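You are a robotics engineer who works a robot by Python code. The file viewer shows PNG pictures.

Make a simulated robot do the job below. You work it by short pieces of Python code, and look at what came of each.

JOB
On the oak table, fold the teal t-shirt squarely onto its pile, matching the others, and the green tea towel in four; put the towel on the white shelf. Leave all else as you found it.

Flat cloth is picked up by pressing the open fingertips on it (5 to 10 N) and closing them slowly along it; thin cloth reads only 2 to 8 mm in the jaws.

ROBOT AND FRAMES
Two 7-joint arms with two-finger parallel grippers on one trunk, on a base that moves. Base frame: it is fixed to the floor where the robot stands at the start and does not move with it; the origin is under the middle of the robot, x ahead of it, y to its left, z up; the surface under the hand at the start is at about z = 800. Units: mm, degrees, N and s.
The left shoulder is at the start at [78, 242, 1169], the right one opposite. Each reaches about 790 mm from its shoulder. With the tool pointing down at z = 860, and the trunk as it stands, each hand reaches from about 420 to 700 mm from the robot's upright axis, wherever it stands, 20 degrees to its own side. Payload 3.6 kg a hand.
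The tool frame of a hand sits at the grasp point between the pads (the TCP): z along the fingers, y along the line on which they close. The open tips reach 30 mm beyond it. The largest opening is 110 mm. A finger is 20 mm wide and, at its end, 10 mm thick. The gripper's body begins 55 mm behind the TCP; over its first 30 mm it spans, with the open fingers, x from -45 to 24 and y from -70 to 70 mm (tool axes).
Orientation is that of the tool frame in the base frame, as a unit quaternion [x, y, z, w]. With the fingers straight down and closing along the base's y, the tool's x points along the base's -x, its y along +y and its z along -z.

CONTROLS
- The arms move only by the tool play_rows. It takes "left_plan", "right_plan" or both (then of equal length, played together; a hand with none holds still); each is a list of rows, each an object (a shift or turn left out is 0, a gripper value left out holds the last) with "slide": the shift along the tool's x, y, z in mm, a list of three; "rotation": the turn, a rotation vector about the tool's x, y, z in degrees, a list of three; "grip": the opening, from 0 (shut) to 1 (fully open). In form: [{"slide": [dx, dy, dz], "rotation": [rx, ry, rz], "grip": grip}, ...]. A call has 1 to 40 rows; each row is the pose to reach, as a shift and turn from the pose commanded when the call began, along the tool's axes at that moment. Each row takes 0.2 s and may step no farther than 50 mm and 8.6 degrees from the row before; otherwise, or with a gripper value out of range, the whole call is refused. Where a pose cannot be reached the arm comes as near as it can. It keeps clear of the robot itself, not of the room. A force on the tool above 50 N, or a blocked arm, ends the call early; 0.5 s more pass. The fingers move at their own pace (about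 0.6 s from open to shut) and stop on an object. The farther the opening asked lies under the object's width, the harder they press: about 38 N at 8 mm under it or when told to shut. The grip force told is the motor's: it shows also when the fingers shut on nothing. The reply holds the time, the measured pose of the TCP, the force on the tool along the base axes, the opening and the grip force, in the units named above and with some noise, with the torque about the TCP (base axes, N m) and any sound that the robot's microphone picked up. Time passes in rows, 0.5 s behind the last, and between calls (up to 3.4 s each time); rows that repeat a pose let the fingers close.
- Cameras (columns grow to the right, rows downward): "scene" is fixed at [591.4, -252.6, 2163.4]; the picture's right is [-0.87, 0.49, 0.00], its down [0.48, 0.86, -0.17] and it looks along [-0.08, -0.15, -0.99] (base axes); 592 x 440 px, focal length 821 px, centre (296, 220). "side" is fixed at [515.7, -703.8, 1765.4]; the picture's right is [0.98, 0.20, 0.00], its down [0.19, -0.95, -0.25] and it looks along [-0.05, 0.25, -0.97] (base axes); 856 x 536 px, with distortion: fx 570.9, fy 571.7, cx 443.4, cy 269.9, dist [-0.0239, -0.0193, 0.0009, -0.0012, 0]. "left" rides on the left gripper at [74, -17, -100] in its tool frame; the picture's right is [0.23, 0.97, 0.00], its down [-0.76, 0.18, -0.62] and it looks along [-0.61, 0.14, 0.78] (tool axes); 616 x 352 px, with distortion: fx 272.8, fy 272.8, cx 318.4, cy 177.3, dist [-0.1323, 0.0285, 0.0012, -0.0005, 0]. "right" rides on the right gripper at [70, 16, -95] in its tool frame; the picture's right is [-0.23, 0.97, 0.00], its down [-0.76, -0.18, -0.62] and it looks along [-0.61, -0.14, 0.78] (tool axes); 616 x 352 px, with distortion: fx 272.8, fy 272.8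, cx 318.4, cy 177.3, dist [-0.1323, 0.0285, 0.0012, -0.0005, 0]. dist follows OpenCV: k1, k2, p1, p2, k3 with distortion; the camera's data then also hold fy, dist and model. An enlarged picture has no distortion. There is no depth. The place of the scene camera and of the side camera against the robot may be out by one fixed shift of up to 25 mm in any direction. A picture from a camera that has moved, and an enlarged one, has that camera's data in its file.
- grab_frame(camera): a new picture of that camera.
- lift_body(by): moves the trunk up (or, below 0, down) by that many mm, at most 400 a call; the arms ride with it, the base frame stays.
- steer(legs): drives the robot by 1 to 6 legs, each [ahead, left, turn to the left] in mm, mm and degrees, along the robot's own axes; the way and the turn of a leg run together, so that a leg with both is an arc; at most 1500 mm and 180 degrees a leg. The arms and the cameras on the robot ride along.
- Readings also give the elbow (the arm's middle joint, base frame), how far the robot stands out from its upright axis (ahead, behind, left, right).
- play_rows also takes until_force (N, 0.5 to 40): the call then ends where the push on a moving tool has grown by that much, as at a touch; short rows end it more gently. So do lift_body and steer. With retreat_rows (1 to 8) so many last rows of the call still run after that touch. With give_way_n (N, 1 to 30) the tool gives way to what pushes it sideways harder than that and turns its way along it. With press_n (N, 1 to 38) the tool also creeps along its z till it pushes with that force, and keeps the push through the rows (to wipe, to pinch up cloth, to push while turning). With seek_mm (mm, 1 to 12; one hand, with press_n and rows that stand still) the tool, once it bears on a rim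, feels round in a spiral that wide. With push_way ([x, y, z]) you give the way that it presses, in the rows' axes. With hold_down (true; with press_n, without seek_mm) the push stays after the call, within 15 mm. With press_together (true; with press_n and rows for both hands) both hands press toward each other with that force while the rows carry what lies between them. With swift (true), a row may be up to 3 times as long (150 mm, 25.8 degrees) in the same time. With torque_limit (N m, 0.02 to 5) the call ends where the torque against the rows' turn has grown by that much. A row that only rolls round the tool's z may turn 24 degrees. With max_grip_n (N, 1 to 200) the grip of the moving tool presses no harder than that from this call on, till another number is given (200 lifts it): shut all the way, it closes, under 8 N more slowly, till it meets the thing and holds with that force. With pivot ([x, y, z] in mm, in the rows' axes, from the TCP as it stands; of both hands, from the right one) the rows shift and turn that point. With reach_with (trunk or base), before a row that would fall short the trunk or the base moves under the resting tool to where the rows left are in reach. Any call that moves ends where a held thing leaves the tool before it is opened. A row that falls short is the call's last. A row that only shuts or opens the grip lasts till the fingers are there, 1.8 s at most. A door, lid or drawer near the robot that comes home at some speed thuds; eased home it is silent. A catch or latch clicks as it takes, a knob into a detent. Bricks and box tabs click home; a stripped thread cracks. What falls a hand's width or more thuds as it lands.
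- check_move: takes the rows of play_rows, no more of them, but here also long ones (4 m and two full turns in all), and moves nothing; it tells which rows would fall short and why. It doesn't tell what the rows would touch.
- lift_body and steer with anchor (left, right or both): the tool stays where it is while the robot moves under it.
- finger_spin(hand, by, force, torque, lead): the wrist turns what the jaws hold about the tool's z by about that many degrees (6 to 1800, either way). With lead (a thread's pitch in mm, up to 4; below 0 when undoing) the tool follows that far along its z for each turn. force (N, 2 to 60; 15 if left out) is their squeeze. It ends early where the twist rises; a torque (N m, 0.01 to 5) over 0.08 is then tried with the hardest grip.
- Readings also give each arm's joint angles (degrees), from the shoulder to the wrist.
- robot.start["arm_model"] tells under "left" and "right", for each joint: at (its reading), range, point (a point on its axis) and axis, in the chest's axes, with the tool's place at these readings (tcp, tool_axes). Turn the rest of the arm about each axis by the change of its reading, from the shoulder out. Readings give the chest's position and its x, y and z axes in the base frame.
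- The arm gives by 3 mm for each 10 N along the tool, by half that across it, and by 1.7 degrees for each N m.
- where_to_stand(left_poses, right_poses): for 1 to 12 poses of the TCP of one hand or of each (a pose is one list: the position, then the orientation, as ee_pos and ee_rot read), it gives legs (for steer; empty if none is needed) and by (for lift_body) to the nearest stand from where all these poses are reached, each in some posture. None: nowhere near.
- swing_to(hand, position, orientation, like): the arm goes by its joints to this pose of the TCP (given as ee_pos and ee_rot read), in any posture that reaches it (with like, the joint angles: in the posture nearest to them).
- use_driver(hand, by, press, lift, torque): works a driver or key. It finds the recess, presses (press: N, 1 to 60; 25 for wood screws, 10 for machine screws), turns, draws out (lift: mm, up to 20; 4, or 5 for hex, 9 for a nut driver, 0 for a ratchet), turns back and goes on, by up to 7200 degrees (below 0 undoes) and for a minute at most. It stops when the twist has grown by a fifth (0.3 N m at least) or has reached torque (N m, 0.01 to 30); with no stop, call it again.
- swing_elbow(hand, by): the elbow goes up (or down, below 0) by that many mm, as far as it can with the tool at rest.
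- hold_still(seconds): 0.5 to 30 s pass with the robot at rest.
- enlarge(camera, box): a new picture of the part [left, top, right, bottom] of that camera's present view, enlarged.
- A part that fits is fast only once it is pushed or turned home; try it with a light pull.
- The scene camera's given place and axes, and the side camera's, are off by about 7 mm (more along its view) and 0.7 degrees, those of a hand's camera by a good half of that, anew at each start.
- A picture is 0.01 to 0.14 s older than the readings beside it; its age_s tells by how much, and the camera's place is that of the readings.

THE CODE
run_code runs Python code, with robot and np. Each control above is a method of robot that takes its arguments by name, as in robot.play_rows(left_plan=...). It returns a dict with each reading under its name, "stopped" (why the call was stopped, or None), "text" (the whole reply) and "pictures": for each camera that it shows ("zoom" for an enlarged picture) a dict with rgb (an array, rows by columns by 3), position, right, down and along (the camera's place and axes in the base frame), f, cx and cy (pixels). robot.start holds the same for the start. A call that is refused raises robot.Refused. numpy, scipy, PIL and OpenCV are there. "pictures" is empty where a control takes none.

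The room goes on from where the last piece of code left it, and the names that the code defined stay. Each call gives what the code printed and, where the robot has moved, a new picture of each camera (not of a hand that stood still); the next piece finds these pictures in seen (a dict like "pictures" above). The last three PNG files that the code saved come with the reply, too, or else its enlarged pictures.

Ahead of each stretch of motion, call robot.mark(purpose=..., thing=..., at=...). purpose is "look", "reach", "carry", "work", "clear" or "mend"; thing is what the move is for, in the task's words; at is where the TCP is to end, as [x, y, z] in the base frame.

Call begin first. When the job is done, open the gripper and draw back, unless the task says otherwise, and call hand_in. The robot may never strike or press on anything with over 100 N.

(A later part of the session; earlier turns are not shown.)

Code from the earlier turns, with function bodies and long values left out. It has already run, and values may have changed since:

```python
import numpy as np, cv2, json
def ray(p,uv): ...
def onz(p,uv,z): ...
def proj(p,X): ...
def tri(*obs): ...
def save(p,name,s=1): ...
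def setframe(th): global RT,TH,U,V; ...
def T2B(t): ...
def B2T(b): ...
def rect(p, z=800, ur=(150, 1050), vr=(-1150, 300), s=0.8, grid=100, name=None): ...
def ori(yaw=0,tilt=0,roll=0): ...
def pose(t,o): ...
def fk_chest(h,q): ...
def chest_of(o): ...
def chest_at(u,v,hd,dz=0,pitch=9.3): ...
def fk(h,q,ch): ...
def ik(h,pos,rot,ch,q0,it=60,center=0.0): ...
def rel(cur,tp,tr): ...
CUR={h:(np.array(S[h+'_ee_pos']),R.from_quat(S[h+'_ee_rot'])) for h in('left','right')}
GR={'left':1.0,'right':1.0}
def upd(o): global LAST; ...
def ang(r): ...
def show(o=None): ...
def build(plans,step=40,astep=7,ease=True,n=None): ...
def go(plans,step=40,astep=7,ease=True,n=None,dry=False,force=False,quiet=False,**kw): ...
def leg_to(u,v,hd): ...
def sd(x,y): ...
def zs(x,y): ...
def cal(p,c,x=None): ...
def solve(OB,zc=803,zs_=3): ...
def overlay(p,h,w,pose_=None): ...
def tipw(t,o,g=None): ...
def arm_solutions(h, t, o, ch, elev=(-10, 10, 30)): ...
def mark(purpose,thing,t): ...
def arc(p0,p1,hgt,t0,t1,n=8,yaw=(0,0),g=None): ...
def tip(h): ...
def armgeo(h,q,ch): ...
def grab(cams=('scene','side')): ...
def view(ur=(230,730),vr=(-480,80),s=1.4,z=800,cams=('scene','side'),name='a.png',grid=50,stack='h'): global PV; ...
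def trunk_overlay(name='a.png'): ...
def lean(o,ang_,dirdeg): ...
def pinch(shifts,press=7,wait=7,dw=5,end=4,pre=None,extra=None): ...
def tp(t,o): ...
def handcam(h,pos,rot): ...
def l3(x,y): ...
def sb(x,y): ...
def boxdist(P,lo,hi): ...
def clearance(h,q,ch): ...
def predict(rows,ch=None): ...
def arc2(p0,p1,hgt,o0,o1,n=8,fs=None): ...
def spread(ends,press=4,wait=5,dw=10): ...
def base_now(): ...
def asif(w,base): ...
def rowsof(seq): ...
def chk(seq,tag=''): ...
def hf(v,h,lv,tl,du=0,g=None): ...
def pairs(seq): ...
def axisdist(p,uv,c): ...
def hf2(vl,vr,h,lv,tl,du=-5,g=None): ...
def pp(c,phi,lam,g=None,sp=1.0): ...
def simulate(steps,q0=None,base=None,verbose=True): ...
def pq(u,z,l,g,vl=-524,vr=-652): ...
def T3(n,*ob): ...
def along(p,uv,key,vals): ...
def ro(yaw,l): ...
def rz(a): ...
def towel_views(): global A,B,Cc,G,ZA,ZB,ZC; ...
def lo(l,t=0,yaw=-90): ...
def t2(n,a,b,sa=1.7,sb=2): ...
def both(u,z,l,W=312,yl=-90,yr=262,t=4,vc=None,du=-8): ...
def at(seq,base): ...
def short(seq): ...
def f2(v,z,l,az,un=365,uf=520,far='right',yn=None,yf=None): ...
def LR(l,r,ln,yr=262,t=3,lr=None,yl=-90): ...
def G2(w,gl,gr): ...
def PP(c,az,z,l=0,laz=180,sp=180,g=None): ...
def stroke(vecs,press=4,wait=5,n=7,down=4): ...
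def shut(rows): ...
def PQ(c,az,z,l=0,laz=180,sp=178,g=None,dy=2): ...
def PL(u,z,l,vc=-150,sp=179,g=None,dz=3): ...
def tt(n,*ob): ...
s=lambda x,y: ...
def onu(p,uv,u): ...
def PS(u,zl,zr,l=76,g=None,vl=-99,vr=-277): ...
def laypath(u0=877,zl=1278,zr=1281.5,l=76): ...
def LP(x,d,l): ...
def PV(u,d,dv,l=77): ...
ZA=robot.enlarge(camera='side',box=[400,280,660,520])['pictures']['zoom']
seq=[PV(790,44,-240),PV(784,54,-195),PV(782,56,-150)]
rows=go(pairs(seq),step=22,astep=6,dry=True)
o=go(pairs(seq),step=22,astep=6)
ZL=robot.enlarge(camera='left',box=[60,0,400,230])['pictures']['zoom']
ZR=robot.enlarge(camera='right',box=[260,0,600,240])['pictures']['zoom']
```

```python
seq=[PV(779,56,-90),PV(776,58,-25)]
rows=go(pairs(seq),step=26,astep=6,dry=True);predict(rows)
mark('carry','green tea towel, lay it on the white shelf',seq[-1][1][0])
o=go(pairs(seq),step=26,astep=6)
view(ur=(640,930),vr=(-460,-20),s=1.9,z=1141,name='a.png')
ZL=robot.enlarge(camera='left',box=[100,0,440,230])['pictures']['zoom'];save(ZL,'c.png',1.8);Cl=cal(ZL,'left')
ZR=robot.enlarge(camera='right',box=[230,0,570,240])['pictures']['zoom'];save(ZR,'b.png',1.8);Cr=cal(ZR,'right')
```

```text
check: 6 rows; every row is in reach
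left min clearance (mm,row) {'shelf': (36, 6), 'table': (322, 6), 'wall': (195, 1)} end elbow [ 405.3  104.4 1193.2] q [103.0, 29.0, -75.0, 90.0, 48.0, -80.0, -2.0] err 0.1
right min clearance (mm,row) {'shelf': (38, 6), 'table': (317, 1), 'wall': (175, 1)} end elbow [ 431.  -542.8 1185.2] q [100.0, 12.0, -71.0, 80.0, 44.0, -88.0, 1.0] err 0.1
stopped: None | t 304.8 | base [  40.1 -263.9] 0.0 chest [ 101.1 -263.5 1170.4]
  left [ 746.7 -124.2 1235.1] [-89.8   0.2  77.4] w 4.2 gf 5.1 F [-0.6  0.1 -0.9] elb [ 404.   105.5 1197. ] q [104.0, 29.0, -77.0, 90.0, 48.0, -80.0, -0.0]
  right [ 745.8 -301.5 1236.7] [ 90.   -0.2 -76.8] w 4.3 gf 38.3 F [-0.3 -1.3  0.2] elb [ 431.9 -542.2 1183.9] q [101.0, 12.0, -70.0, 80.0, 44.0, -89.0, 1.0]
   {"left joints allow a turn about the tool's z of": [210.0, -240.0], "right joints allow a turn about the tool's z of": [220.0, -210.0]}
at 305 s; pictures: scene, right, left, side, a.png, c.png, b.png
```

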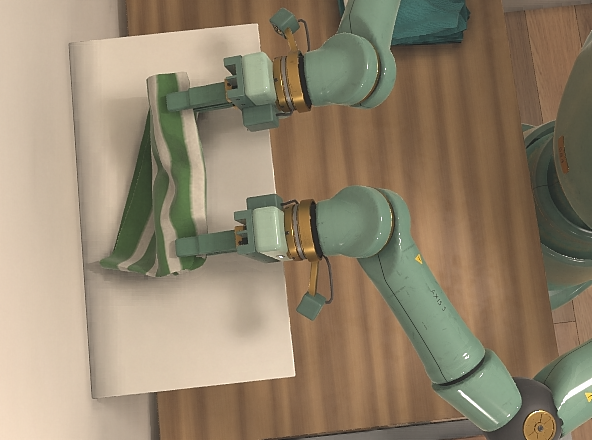

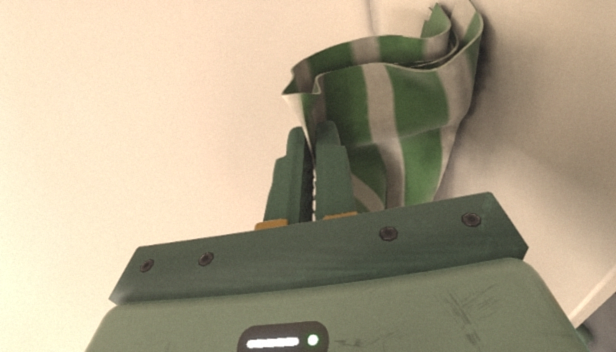

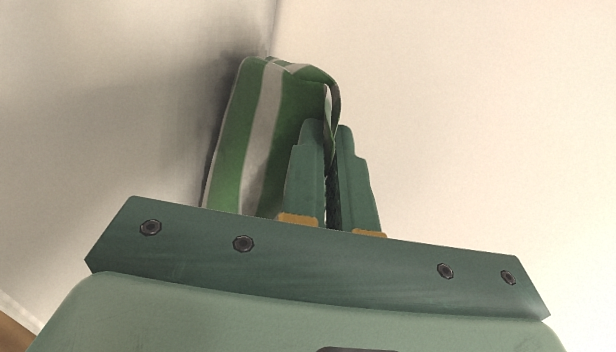

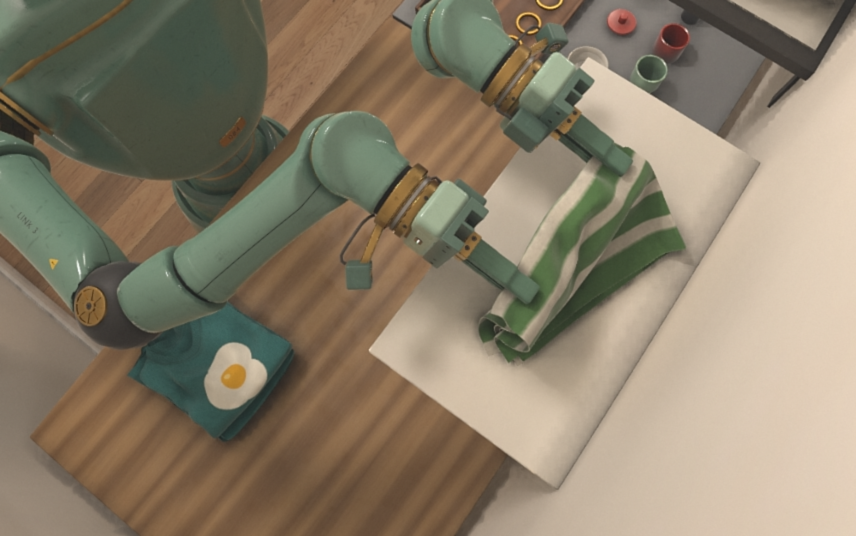

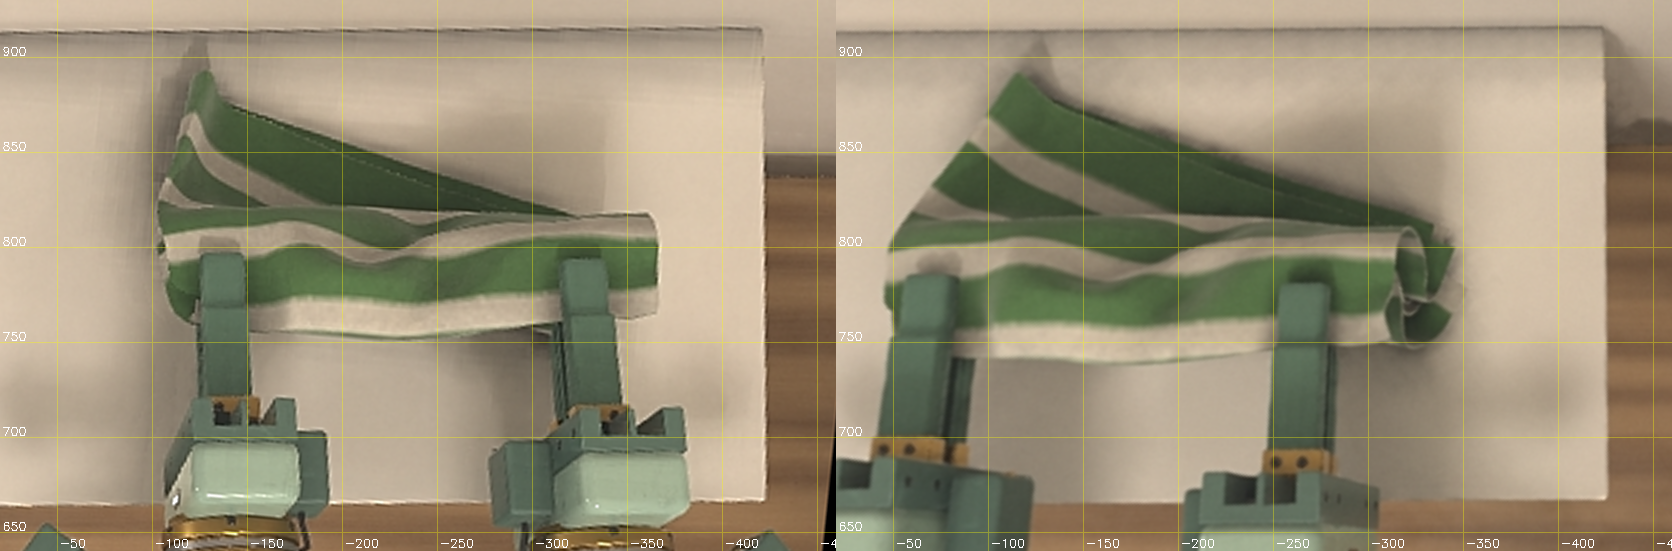

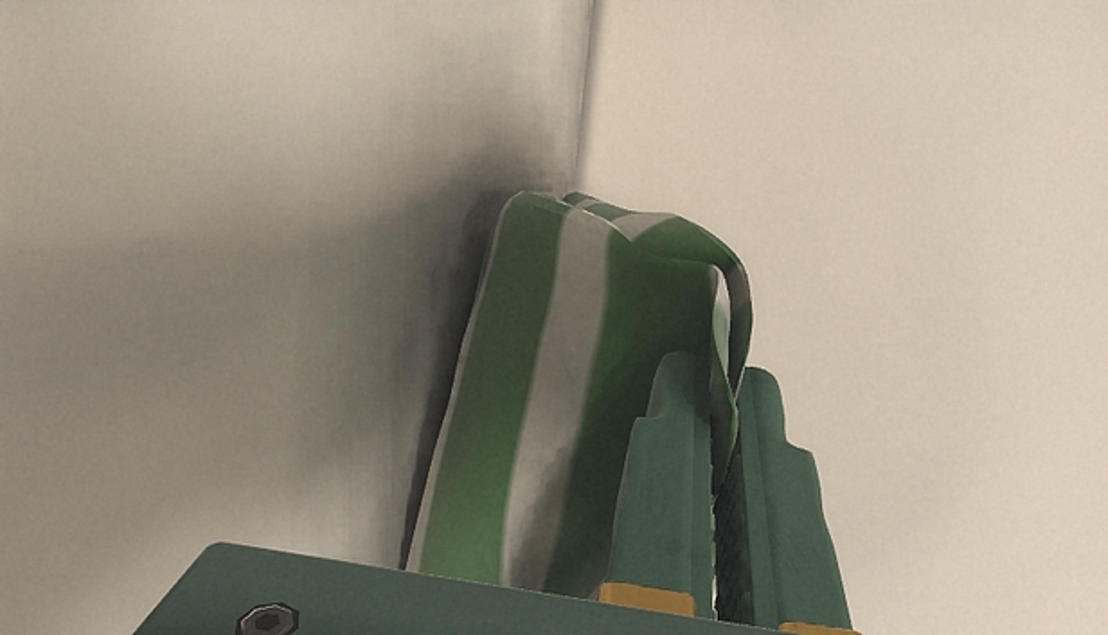

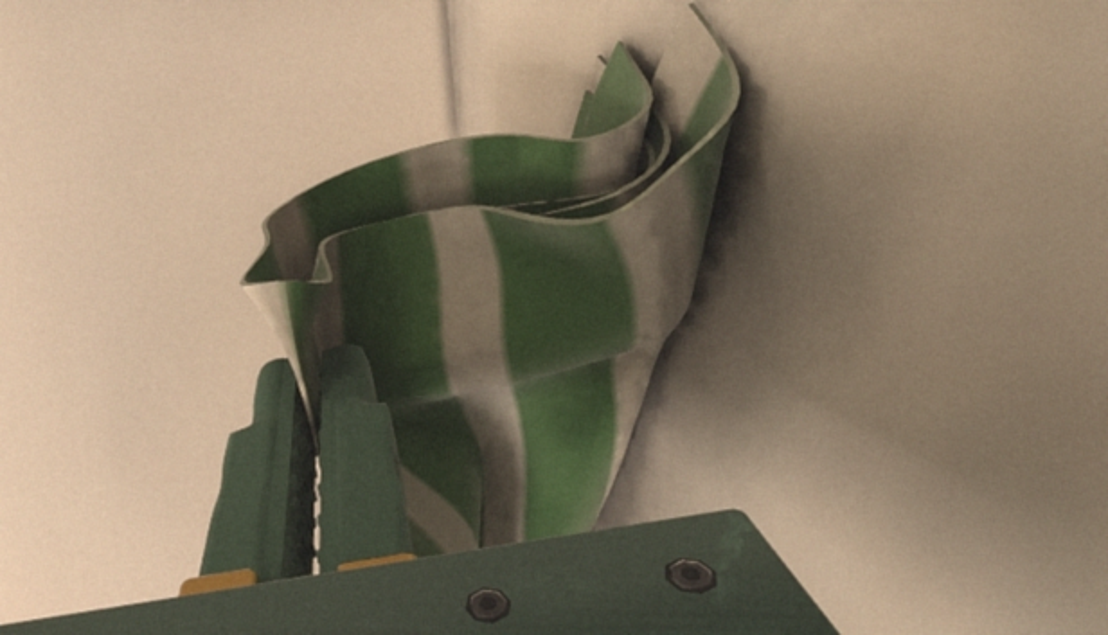

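```python
seq=[PV(778,56,-80)]
mark('carry','green tea towel, square it on the white shelf',seq[-1][1][0])
o=go(pairs(seq),step=20,astep=6)
view(ur=(640,930),vr=(-460,-20),s=1.9,z=1141,name='a.png')
```

```text
Traceback (most recent call last):
  File "code150", line 1, in <module>
    seq=[PV(778,56,-80)]
         ~~^^^^^^^^^^^^
TypeError: 'dict' object is not callable
at 305 s; pictures: none, as the robot has not moved
```

```python
def PW(u,d,dv,l=77,g=None):
    return PS(u,1285.3-d*(126/133)**(d/133),1288.6-d,l,g,vl=-99+dv,vr=-277+dv)
seq=[PW(778,56,-80)]
mark('carry','green tea towel, square it on the white shelf',seq[-1][1][0])
o=go(pairs(seq),step=20,astep=6)
view(ur=(640,930),vr=(-460,-20),s=1.9,z=1141,name='a.png')
```

```text
stopped: None | t 306.2 | base [  40.1 -263.9] 0.0 chest [ 101.1 -263.5 1170.7]
  left [ 748.9 -178.6 1237.6] [-90.3  -0.3  76.8] w 4.2 gf 4.9 F [-0.4  0.2 -0.7] elb [ 419.5   60.9 1202. ] q [105.0, 20.0, -76.0, 84.0, 48.0, -83.0, 2.0]
  right [ 747.6 -357.4 1239.5] [ 90.    0.3 -76.8] w 4.3 gf 37.8 F [-0.3 -0.9  0.4] elb [ 421.8 -590.6 1182. ] q [100.0, 21.0, -70.0, 86.0, 46.0, -86.0, -2.0]
   {"left joints allow a turn about the tool's z of": [210.0, -230.0], "right joints allow a turn about the tool's z of": [230.0, -210.0]}
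at 306 s; pictures: scene, right, left, side, a.png
```

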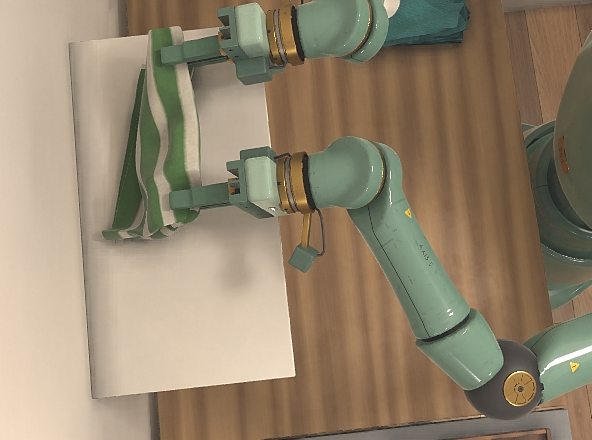

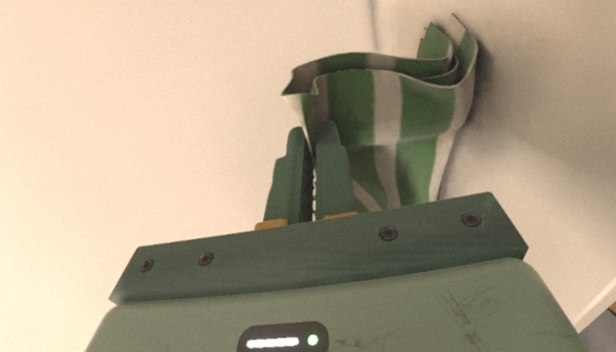

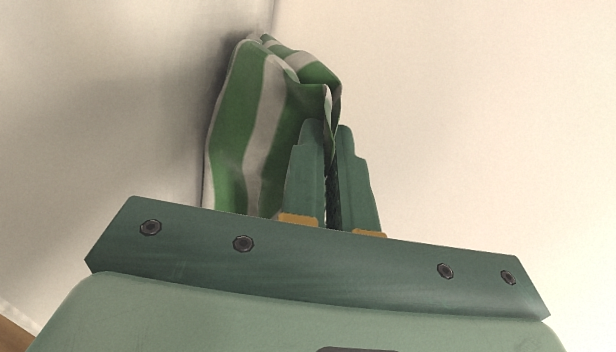

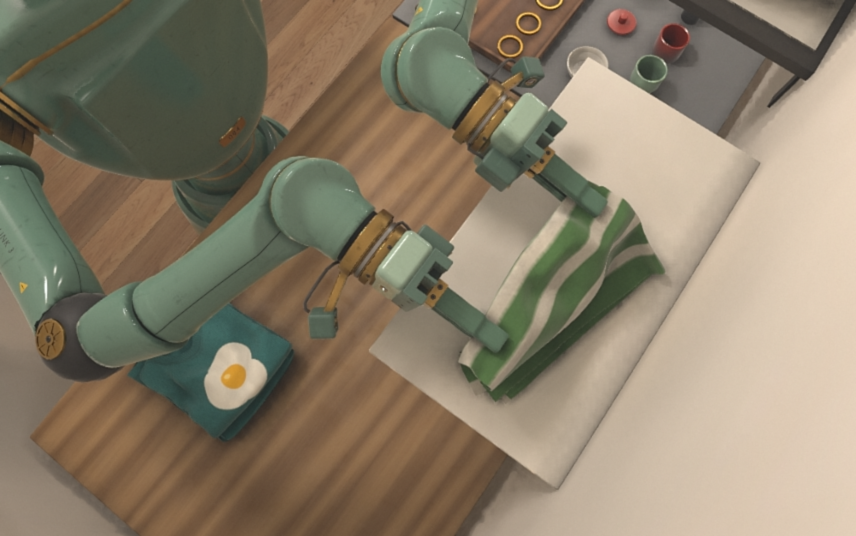

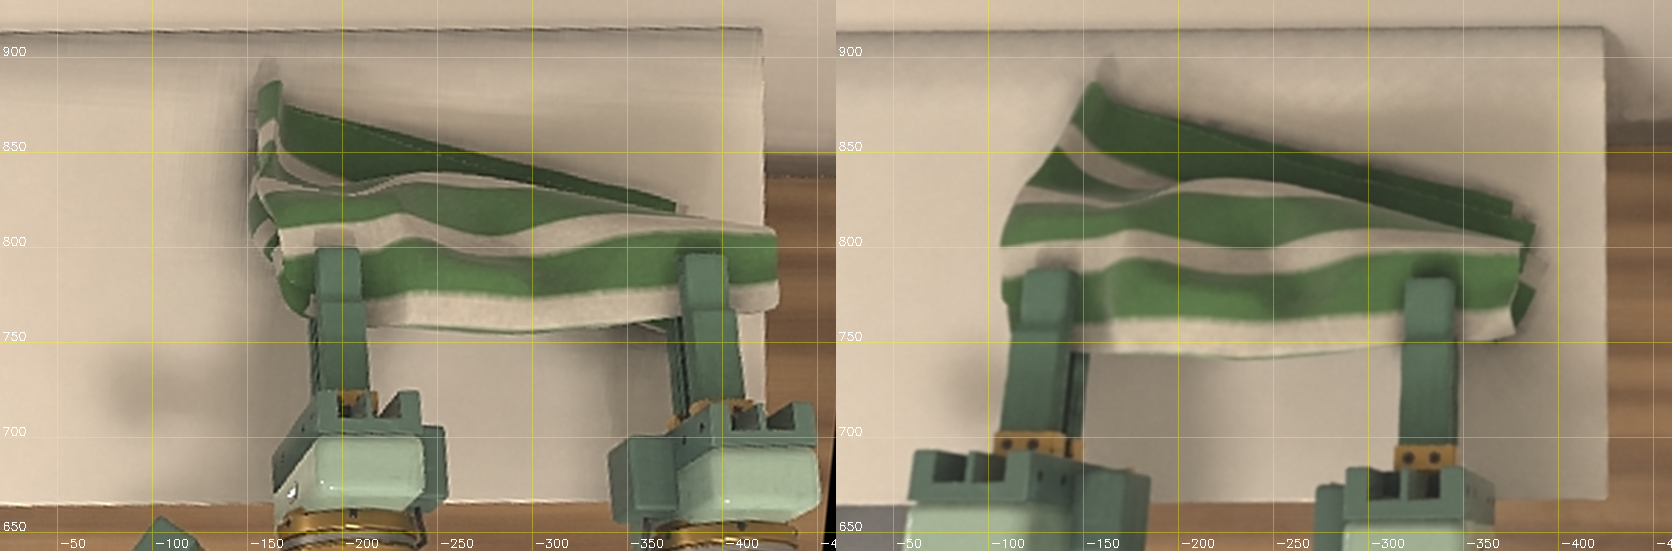

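```python
seq=[PW(742,78,-80),PW(700,108,-80),PW(668,126,-79),PW(646,131,-78)]
rows=go(pairs(seq),step=22,astep=6,dry=True);predict(rows)
mark('carry','green tea towel, lay it flat on the white shelf',seq[-1][1][0])
o=go(pairs(seq),step=22,astep=6)
view(ur=(590,930),vr=(-460,-20),s=1.9,z=1143,name='a.png')
ZL=robot.enlarge(camera='left',box=[220,0,560,230])['pictures']['zoom'];save(ZL,'c.png',1.8);Cl=cal(ZL,'left')
ZR=robot.enlarge(camera='right',box=[100,0,440,230])['pictures']['zoom'];save(ZR,'b.png',1.8);Cr=cal(ZR,'right')
print(tip('left'),tip('right'))
```

```text
check: 8 rows; every row is in reach
left min clearance (mm,row) {'shelf': (26, 2), 'table': (297, 8), 'wall': (204, 1)} end elbow [ 405.9  105.4 1151.9] q [95.0, 29.0, -77.0, 120.0, 52.0, -114.0, 27.0] err 0.1
right min clearance (mm,row) {'shelf': (27, 2), 'table': (265, 8), 'wall': (180, 7)} end elbow [ 404.1 -629.9 1120.1] q [88.0, 29.0, -70.0, 121.0, 49.0, -116.0, 21.0] err 0.1
stopped: None | t 308.4 | base [  40.1 -263.9] 0.0 chest [ 100.9 -263.5 1171. ]
  left [ 615.9 -177.2 1168. ] [-89.9   0.2  76.9] w 4.2 gf 4.8 F [-0.4 -0.1 -1. ] elb [ 405.5  104.9 1153.9] q [95.0, 29.0, -77.0, 120.0, 53.0, -114.0, 27.0]
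  right [ 615.4 -355.3 1163.5] [ 90.   -0.1 -77.2] w 4.3 gf 38.3 F [-0.1 -1.3  0.5] elb [ 402.8 -629.6 1117. ] q [87.0, 28.0, -69.0, 121.0, 49.0, -116.0, 21.0]
   {"left joints allow a turn about the tool's z of": [240.0, -220.0], "right joints allow a turn about the tool's z of": [210.0, -240.0]}
[ 645.1 -177.2 1161.2] [ 644.7 -355.3 1156.9]
at 308 s; pictures: scene, right, left, side, a.png, c.png, b.png
```

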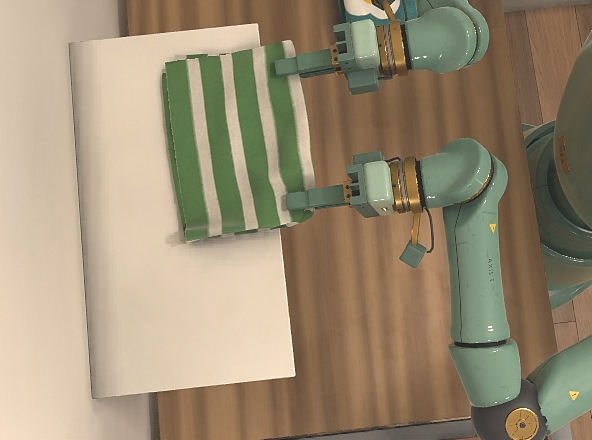

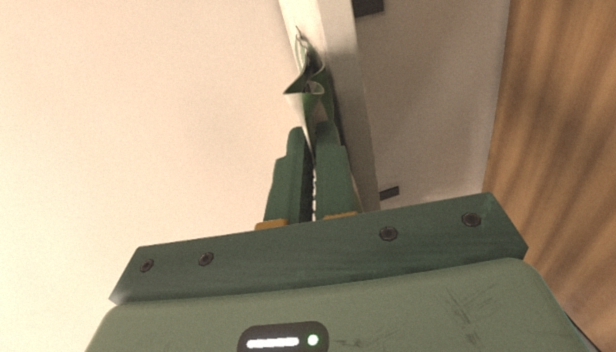

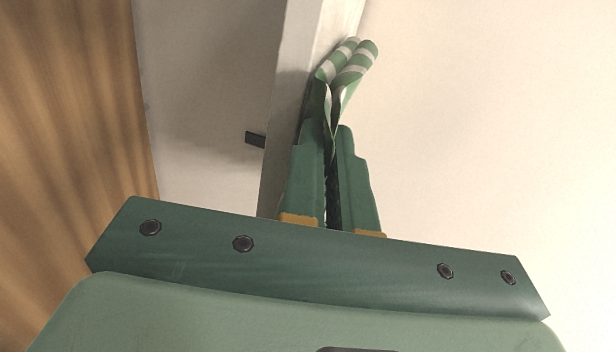

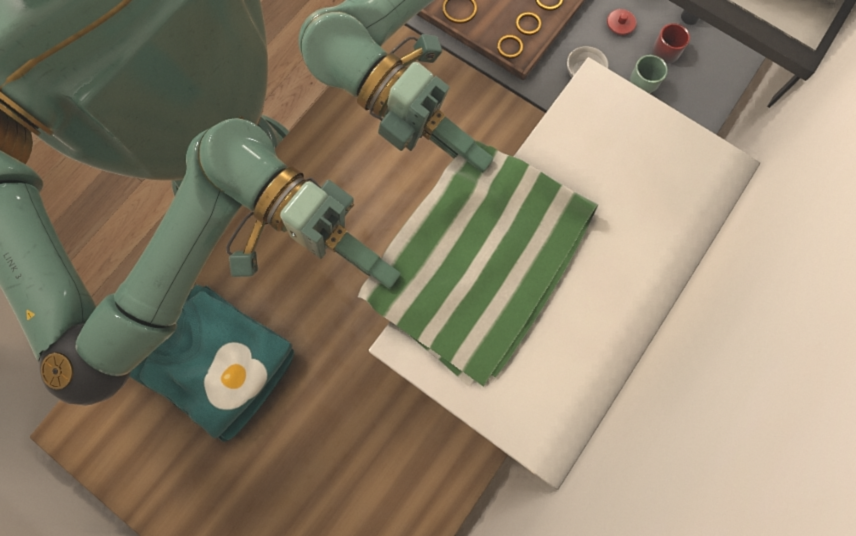

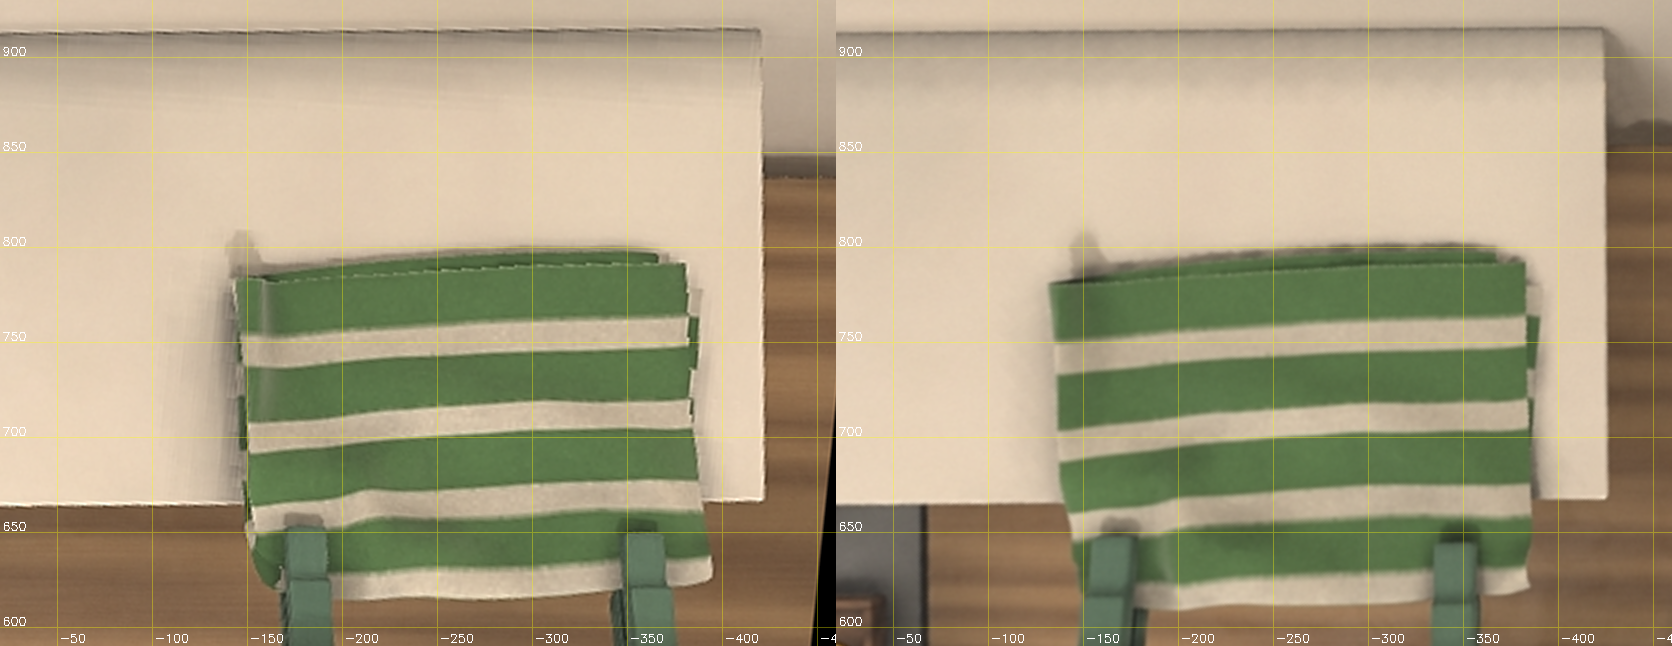

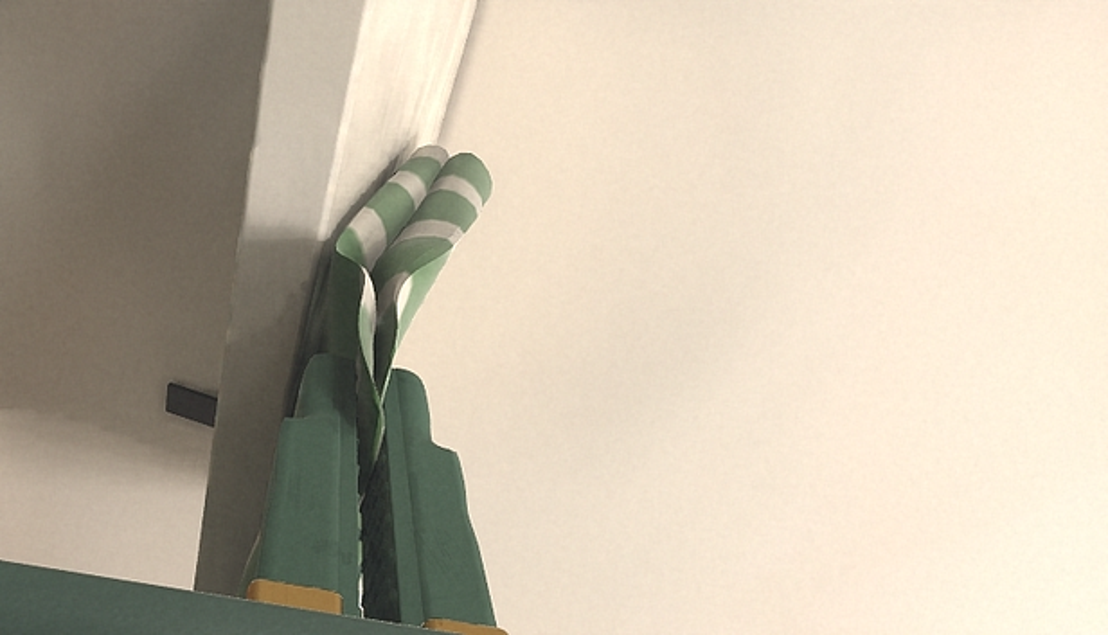

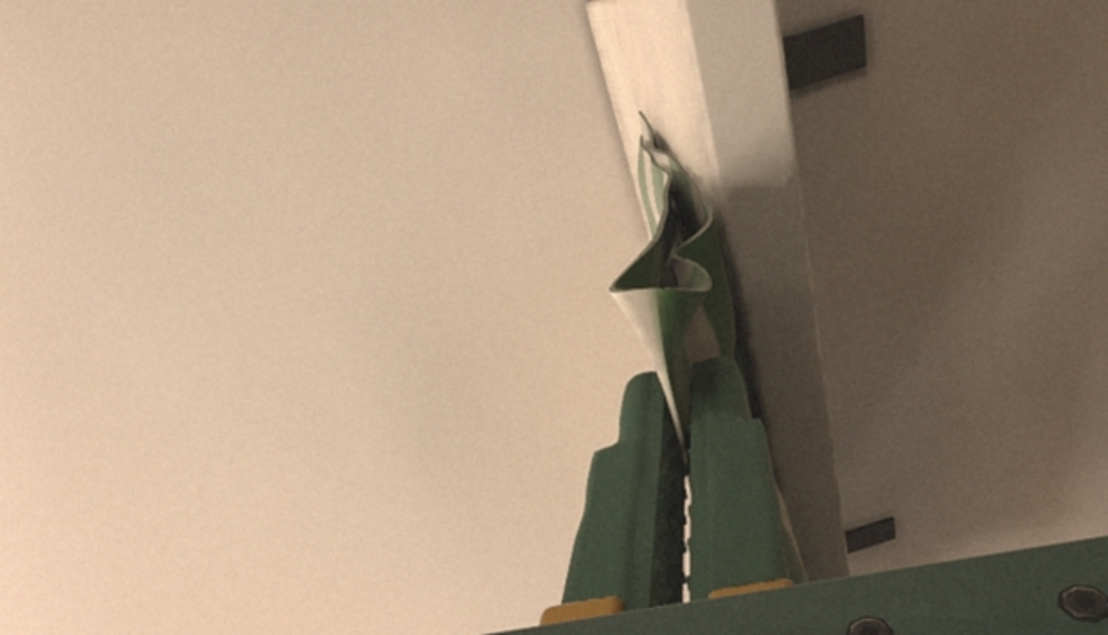

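```python
for u in (658,665):
    print(u,'L top',[onu(Cl,s(*q),u).tolist() for q in ((361,10),(340,130),(324,230))],'low',[onu(Cl,s(*q),u).tolist() for q in ((268,20),(240,240))])
    print(u,'R top',[onu(Cr,s(*q),u).tolist() for q in ((688,10),(703,100),(716,180))],'low',[onu(Cr,s(*q),u).tolist() for q in ((777,10),(800,220))])
def onv(p,uv,v):
    d=B2T(ray(p,uv)[0]);o=B2T(np.array(p['position']));return (o+d*(v-o[1])/d[1]).round(1)
print('L lower finger tip',onv(Cl,s(308,357),tip('left')[1]+10),'step',onv(Cl,s(286,420),tip('left')[1]+10),'upper',onv(Cl,s(425,378),tip('left')[1]+10))
print('R lower finger tip',onv(Cr,s(738,365),tip('right')[1]-10),'step',onv(Cr,s(763,421),tip('right')[1]-10),'upper',onv(Cr,s(626,382),tip('right')[1]-10))
```

```text
658 L top [[658.0, -109.2, 1143.4], [658.0, -128.4, 1144.0], [658.0, -147.5, 1145.0]] low [[658.0, -114.7, 1126.8], [658.0, -155.0, 1127.0]]
658 R top [[658.0, -424.6, 1135.5], [658.0, -410.1, 1135.9], [658.0, -395.3, 1136.4]] low [[658.0, -420.7, 1118.9], [658.0, -382.1, 1119.5]]
665 L top [[665.0, -109.4, 1141.9], [665.0, -129.5, 1142.6], [665.0, -149.6, 1143.6]] low [[665.0, -115.2, 1124.5], [665.0, -157.5, 1124.7]]
665 R top [[665.0, -424.3, 1134.0], [665.0, -409.1, 1134.5], [665.0, -393.6, 1135.0]] low [[665.0, -420.3, 1116.6], [665.0, -379.8, 1117.3]]
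L lower finger tip [ 638.7 -167.2 1151. ] step [ 613.2 -167.2 1154.1] upper [ 646.4 -167.2 1175.4]
R lower finger tip [ 633.6 -365.3 1144.4] step [ 610.5 -365.3 1146.2] upper [ 641.7 -365.3 1167.6]
at 308 s; pictures: none, as the robot has not moved
```

```python
seq=[PS(655,1157.5,1151.5,77,vl=-177,vr=-355),PS(690,1157.3,1151.3,77,vl=-177,vr=-355),PS(726,1157.3,1151.3,77,vl=-177,vr=-355)]
rows=go(pairs(seq),step=10,astep=6,dry=True);predict(rows)
mark('carry','green tea towel, slide it fully onto the white shelf',seq[-1][1][0])
o=go(pairs(seq),step=10,astep=6,until_force=6)
view(ur=(590,930),vr=(-460,-20),s=1.9,z=1143,name='a.png')
ZL=robot.enlarge(camera='left',box=[220,0,560,230])['pictures']['zoom'];save(ZL,'c.png',1.8);Cl=cal(ZL,'left')
ZR=robot.enlarge(camera='right',box=[100,0,440,230])['pictures']['zoom'];save(ZR,'b.png',1.8);Cr=cal(ZR,'right')
print(tip('left'),tip('right'))
```

```text
check: 10 rows; every row is in reach
left min clearance (mm,row) {'shelf': (28, 10), 'table': (298, 2), 'wall': (250, 10)} end elbow [ 412.1   91.  1161.6] q [97.0, 26.0, -80.0, 102.0, 43.0, -93.0, 16.0] err 0.0
right min clearance (mm,row) {'shelf': (29, 10), 'table': (262, 1), 'wall': (180, 1)} end elbow [ 410.5 -617.7 1131.7] q [90.0, 26.0, -73.0, 103.0, 40.0, -95.0, 11.0] err 0.0
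stopped: None | t 312.4 | base [  40.1 -263.9] 0.0 chest [ 100.8 -263.7 1171.4]
  left [ 697.4 -178.  1164.2] [-89.9   0.2  76.9] w 4.2 gf 4.7 F [-0.8 -0.  -1. ] elb [ 412.4   89.5 1158.9] q [96.0, 26.0, -79.0, 102.0, 43.0, -94.0, 15.0]
  right [ 695.9 -354.9 1158.2] [ 90.1  -0.  -77.2] w 4.3 gf 37.8 F [-1.  -1.3  1.1] elb [ 410.1 -618.6 1131.9] q [90.0, 26.0, -73.0, 103.0, 40.0, -95.0, 11.0]
   {"left joints allow a turn about the tool's z of": [230.0, -230.0], "right joints allow a turn about the tool's z of": [220.0, -230.0]}
[ 726.6 -178.  1157.4] [ 725.2 -354.9 1151.6]
at 312 s; pictures: scene, right, left, side, a.png, c.png, b.png
```

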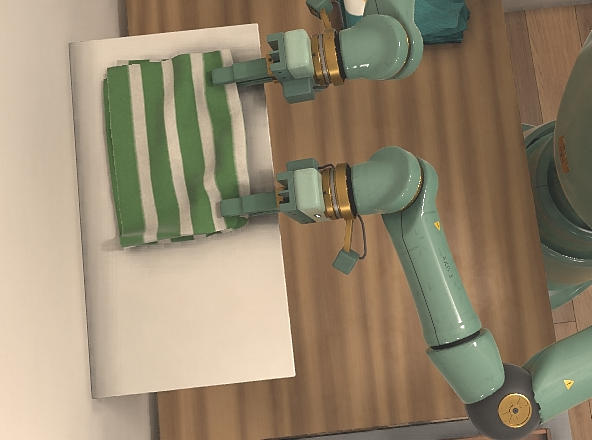

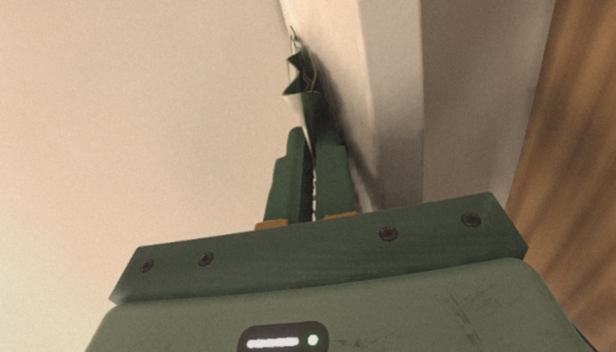

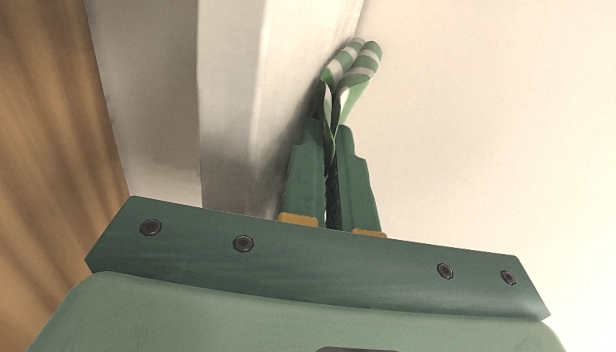

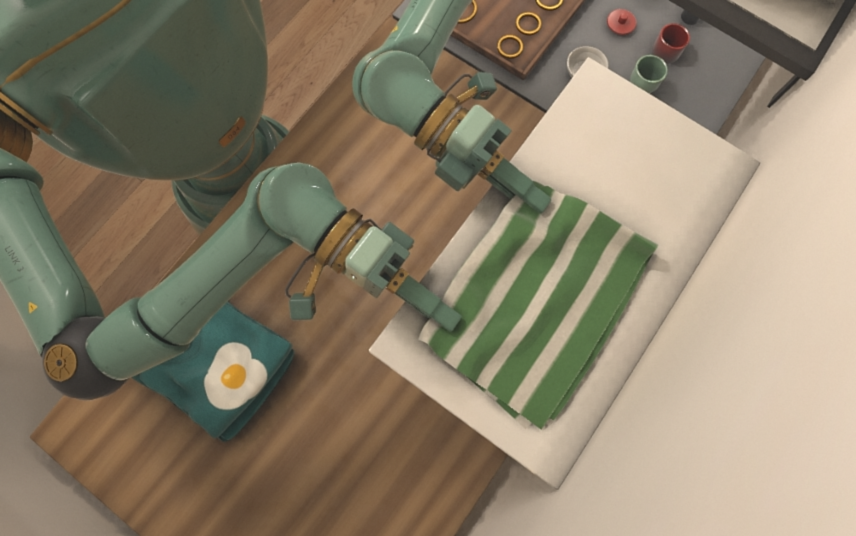

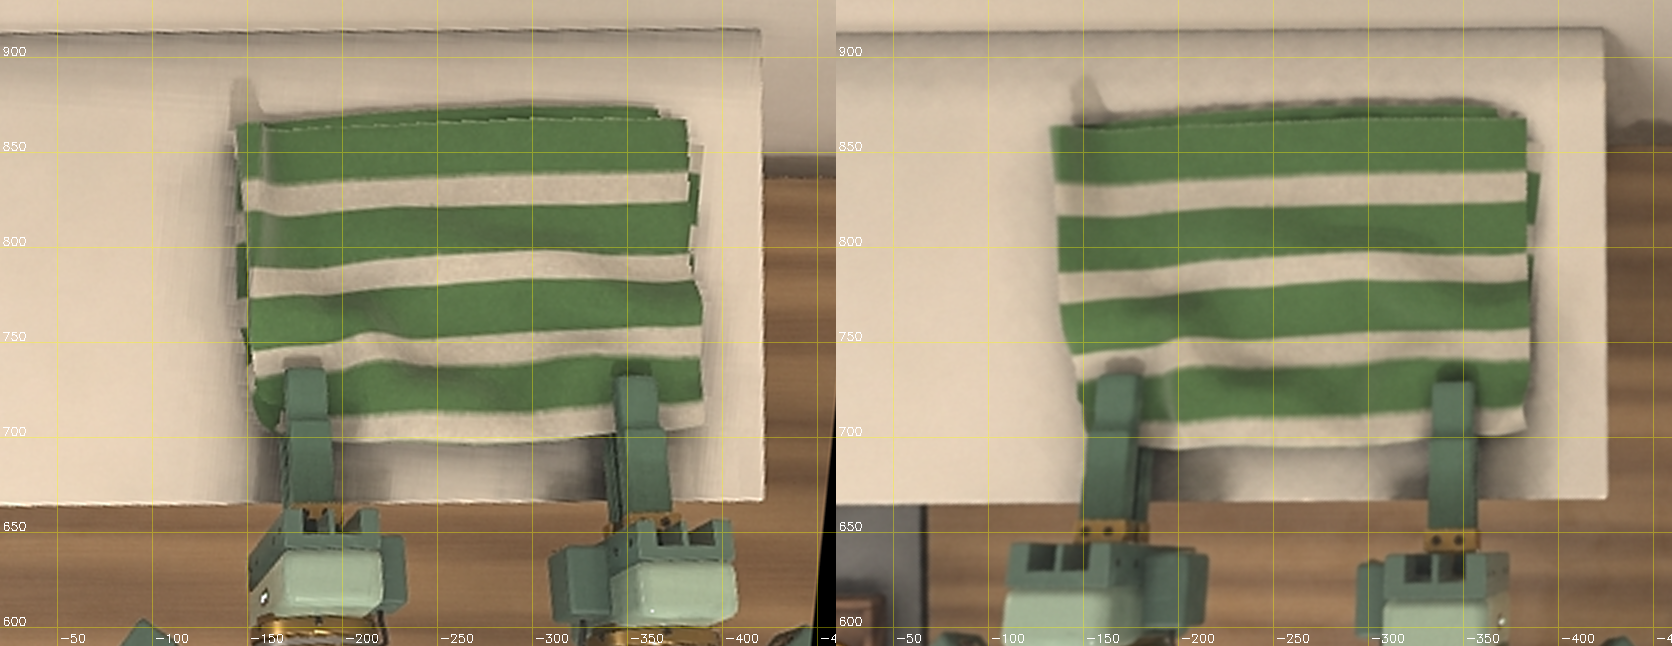

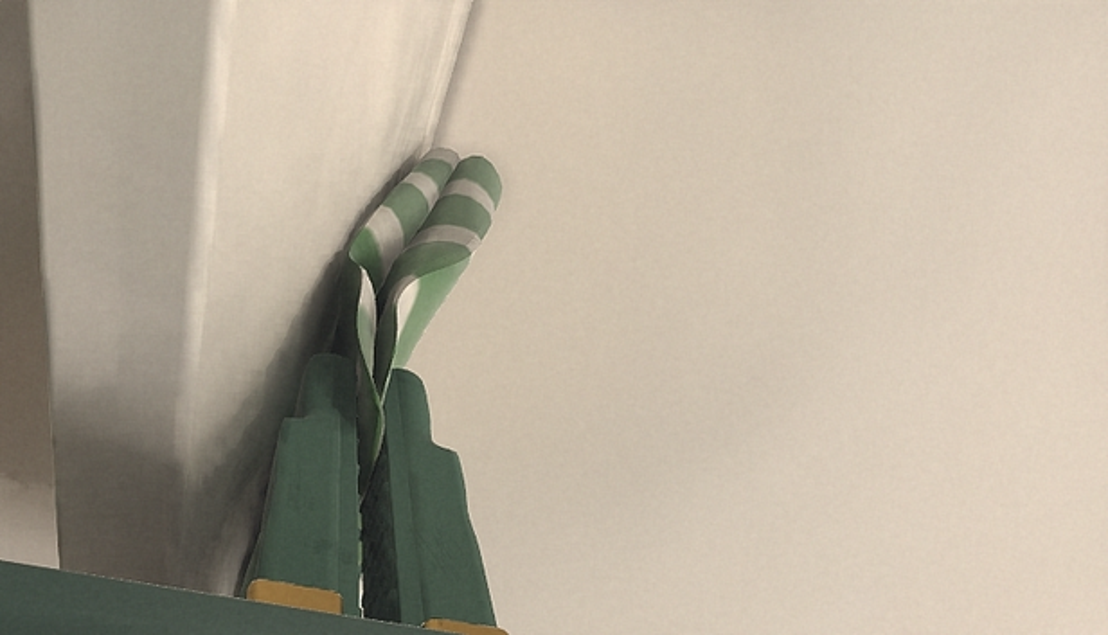

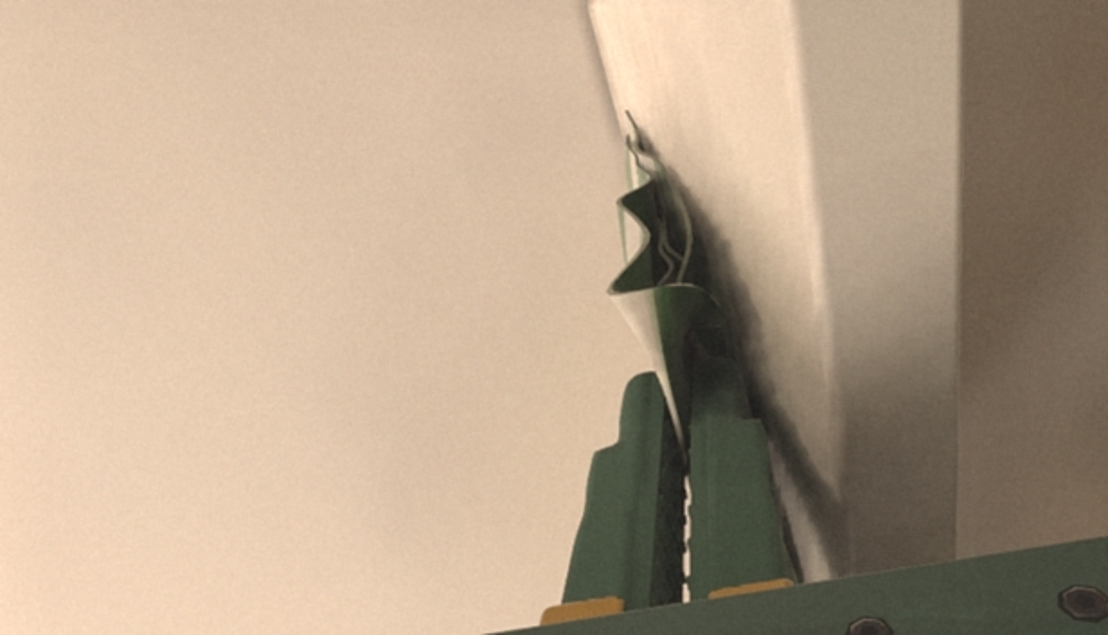

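```python
rows={}
steps=[(-3,1,None),(-6,4.5,None),(-7,8.5,13),(-7,12.5,21),(-7,16,29),(-8,17,36),(-14,17,36),(-28,17,36),(-48,17,36),(-70,18,36),(-88,19,36),(-96,20,36)]
for h in ('left','right'):
    sg=np.sign(CUR[h][1].apply([0,1,0])[2]);r=[]
    for dz,up_,w in steps:
        d={'slide':[0,float(sg*up_),float(dz)]}
        if w: d['grip']=w/110
        r.append(d)
    rows[h+'_plan']=r
print(robot.check_move(**rows)['text'])
mark('clear','green tea towel',B2T(CUR['right'][0])+[-90,0,40])
o=upd(robot.play_rows(**rows));GR['left']=GR['right']=36/110;show(o)
view(ur=(590,930),vr=(-460,-20),s=1.9,z=1143,name='a.png')
ZL=robot.enlarge(camera='left',box=[220,0,560,230])['pictures']['zoom'];save(ZL,'c.png',1.8);Cl=cal(ZL,'left')
ZR=robot.enlarge(camera='right',box=[100,0,440,230])['pictures']['zoom'];save(ZR,'b.png',1.8);Cr=cal(ZR,'right')
print(tip('left'),tip('right'))
```

```text
every row is in reach
stopped: None | t 315.2 | base [  40.1 -263.9] 0.0 chest [ 100.4 -263.7 1172.3]
  left [ 608.3 -176.9 1205. ] [-90.    0.2  76.9] w 36.1 gf 0.0 F [-0.4 -0.2 -0.8] elb [ 406.1  103.1 1177. ] q [99.0, 28.0, -74.0, 120.0, 60.0, -118.0, 27.0]
  right [ 606.6 -354.9 1198.9] [ 90.1  -0.  -76.9] w 35.5 gf 0.0 F [-0.4 -1.4  0.2] elb [ 407.4 -625.4 1140. ] q [91.0, 28.0, -67.0, 122.0, 57.0, -121.0, 22.0]
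   {"left joints allow a turn about the tool's z of": [240.0, -220.0], "right joints allow a turn about the tool's z of": [220.0, -240.0]}
[ 637.5 -176.9 1198.2] [ 635.8 -354.8 1192.1]
at 315 s; pictures: scene, right, left, side, a.png, c.png, b.png
```

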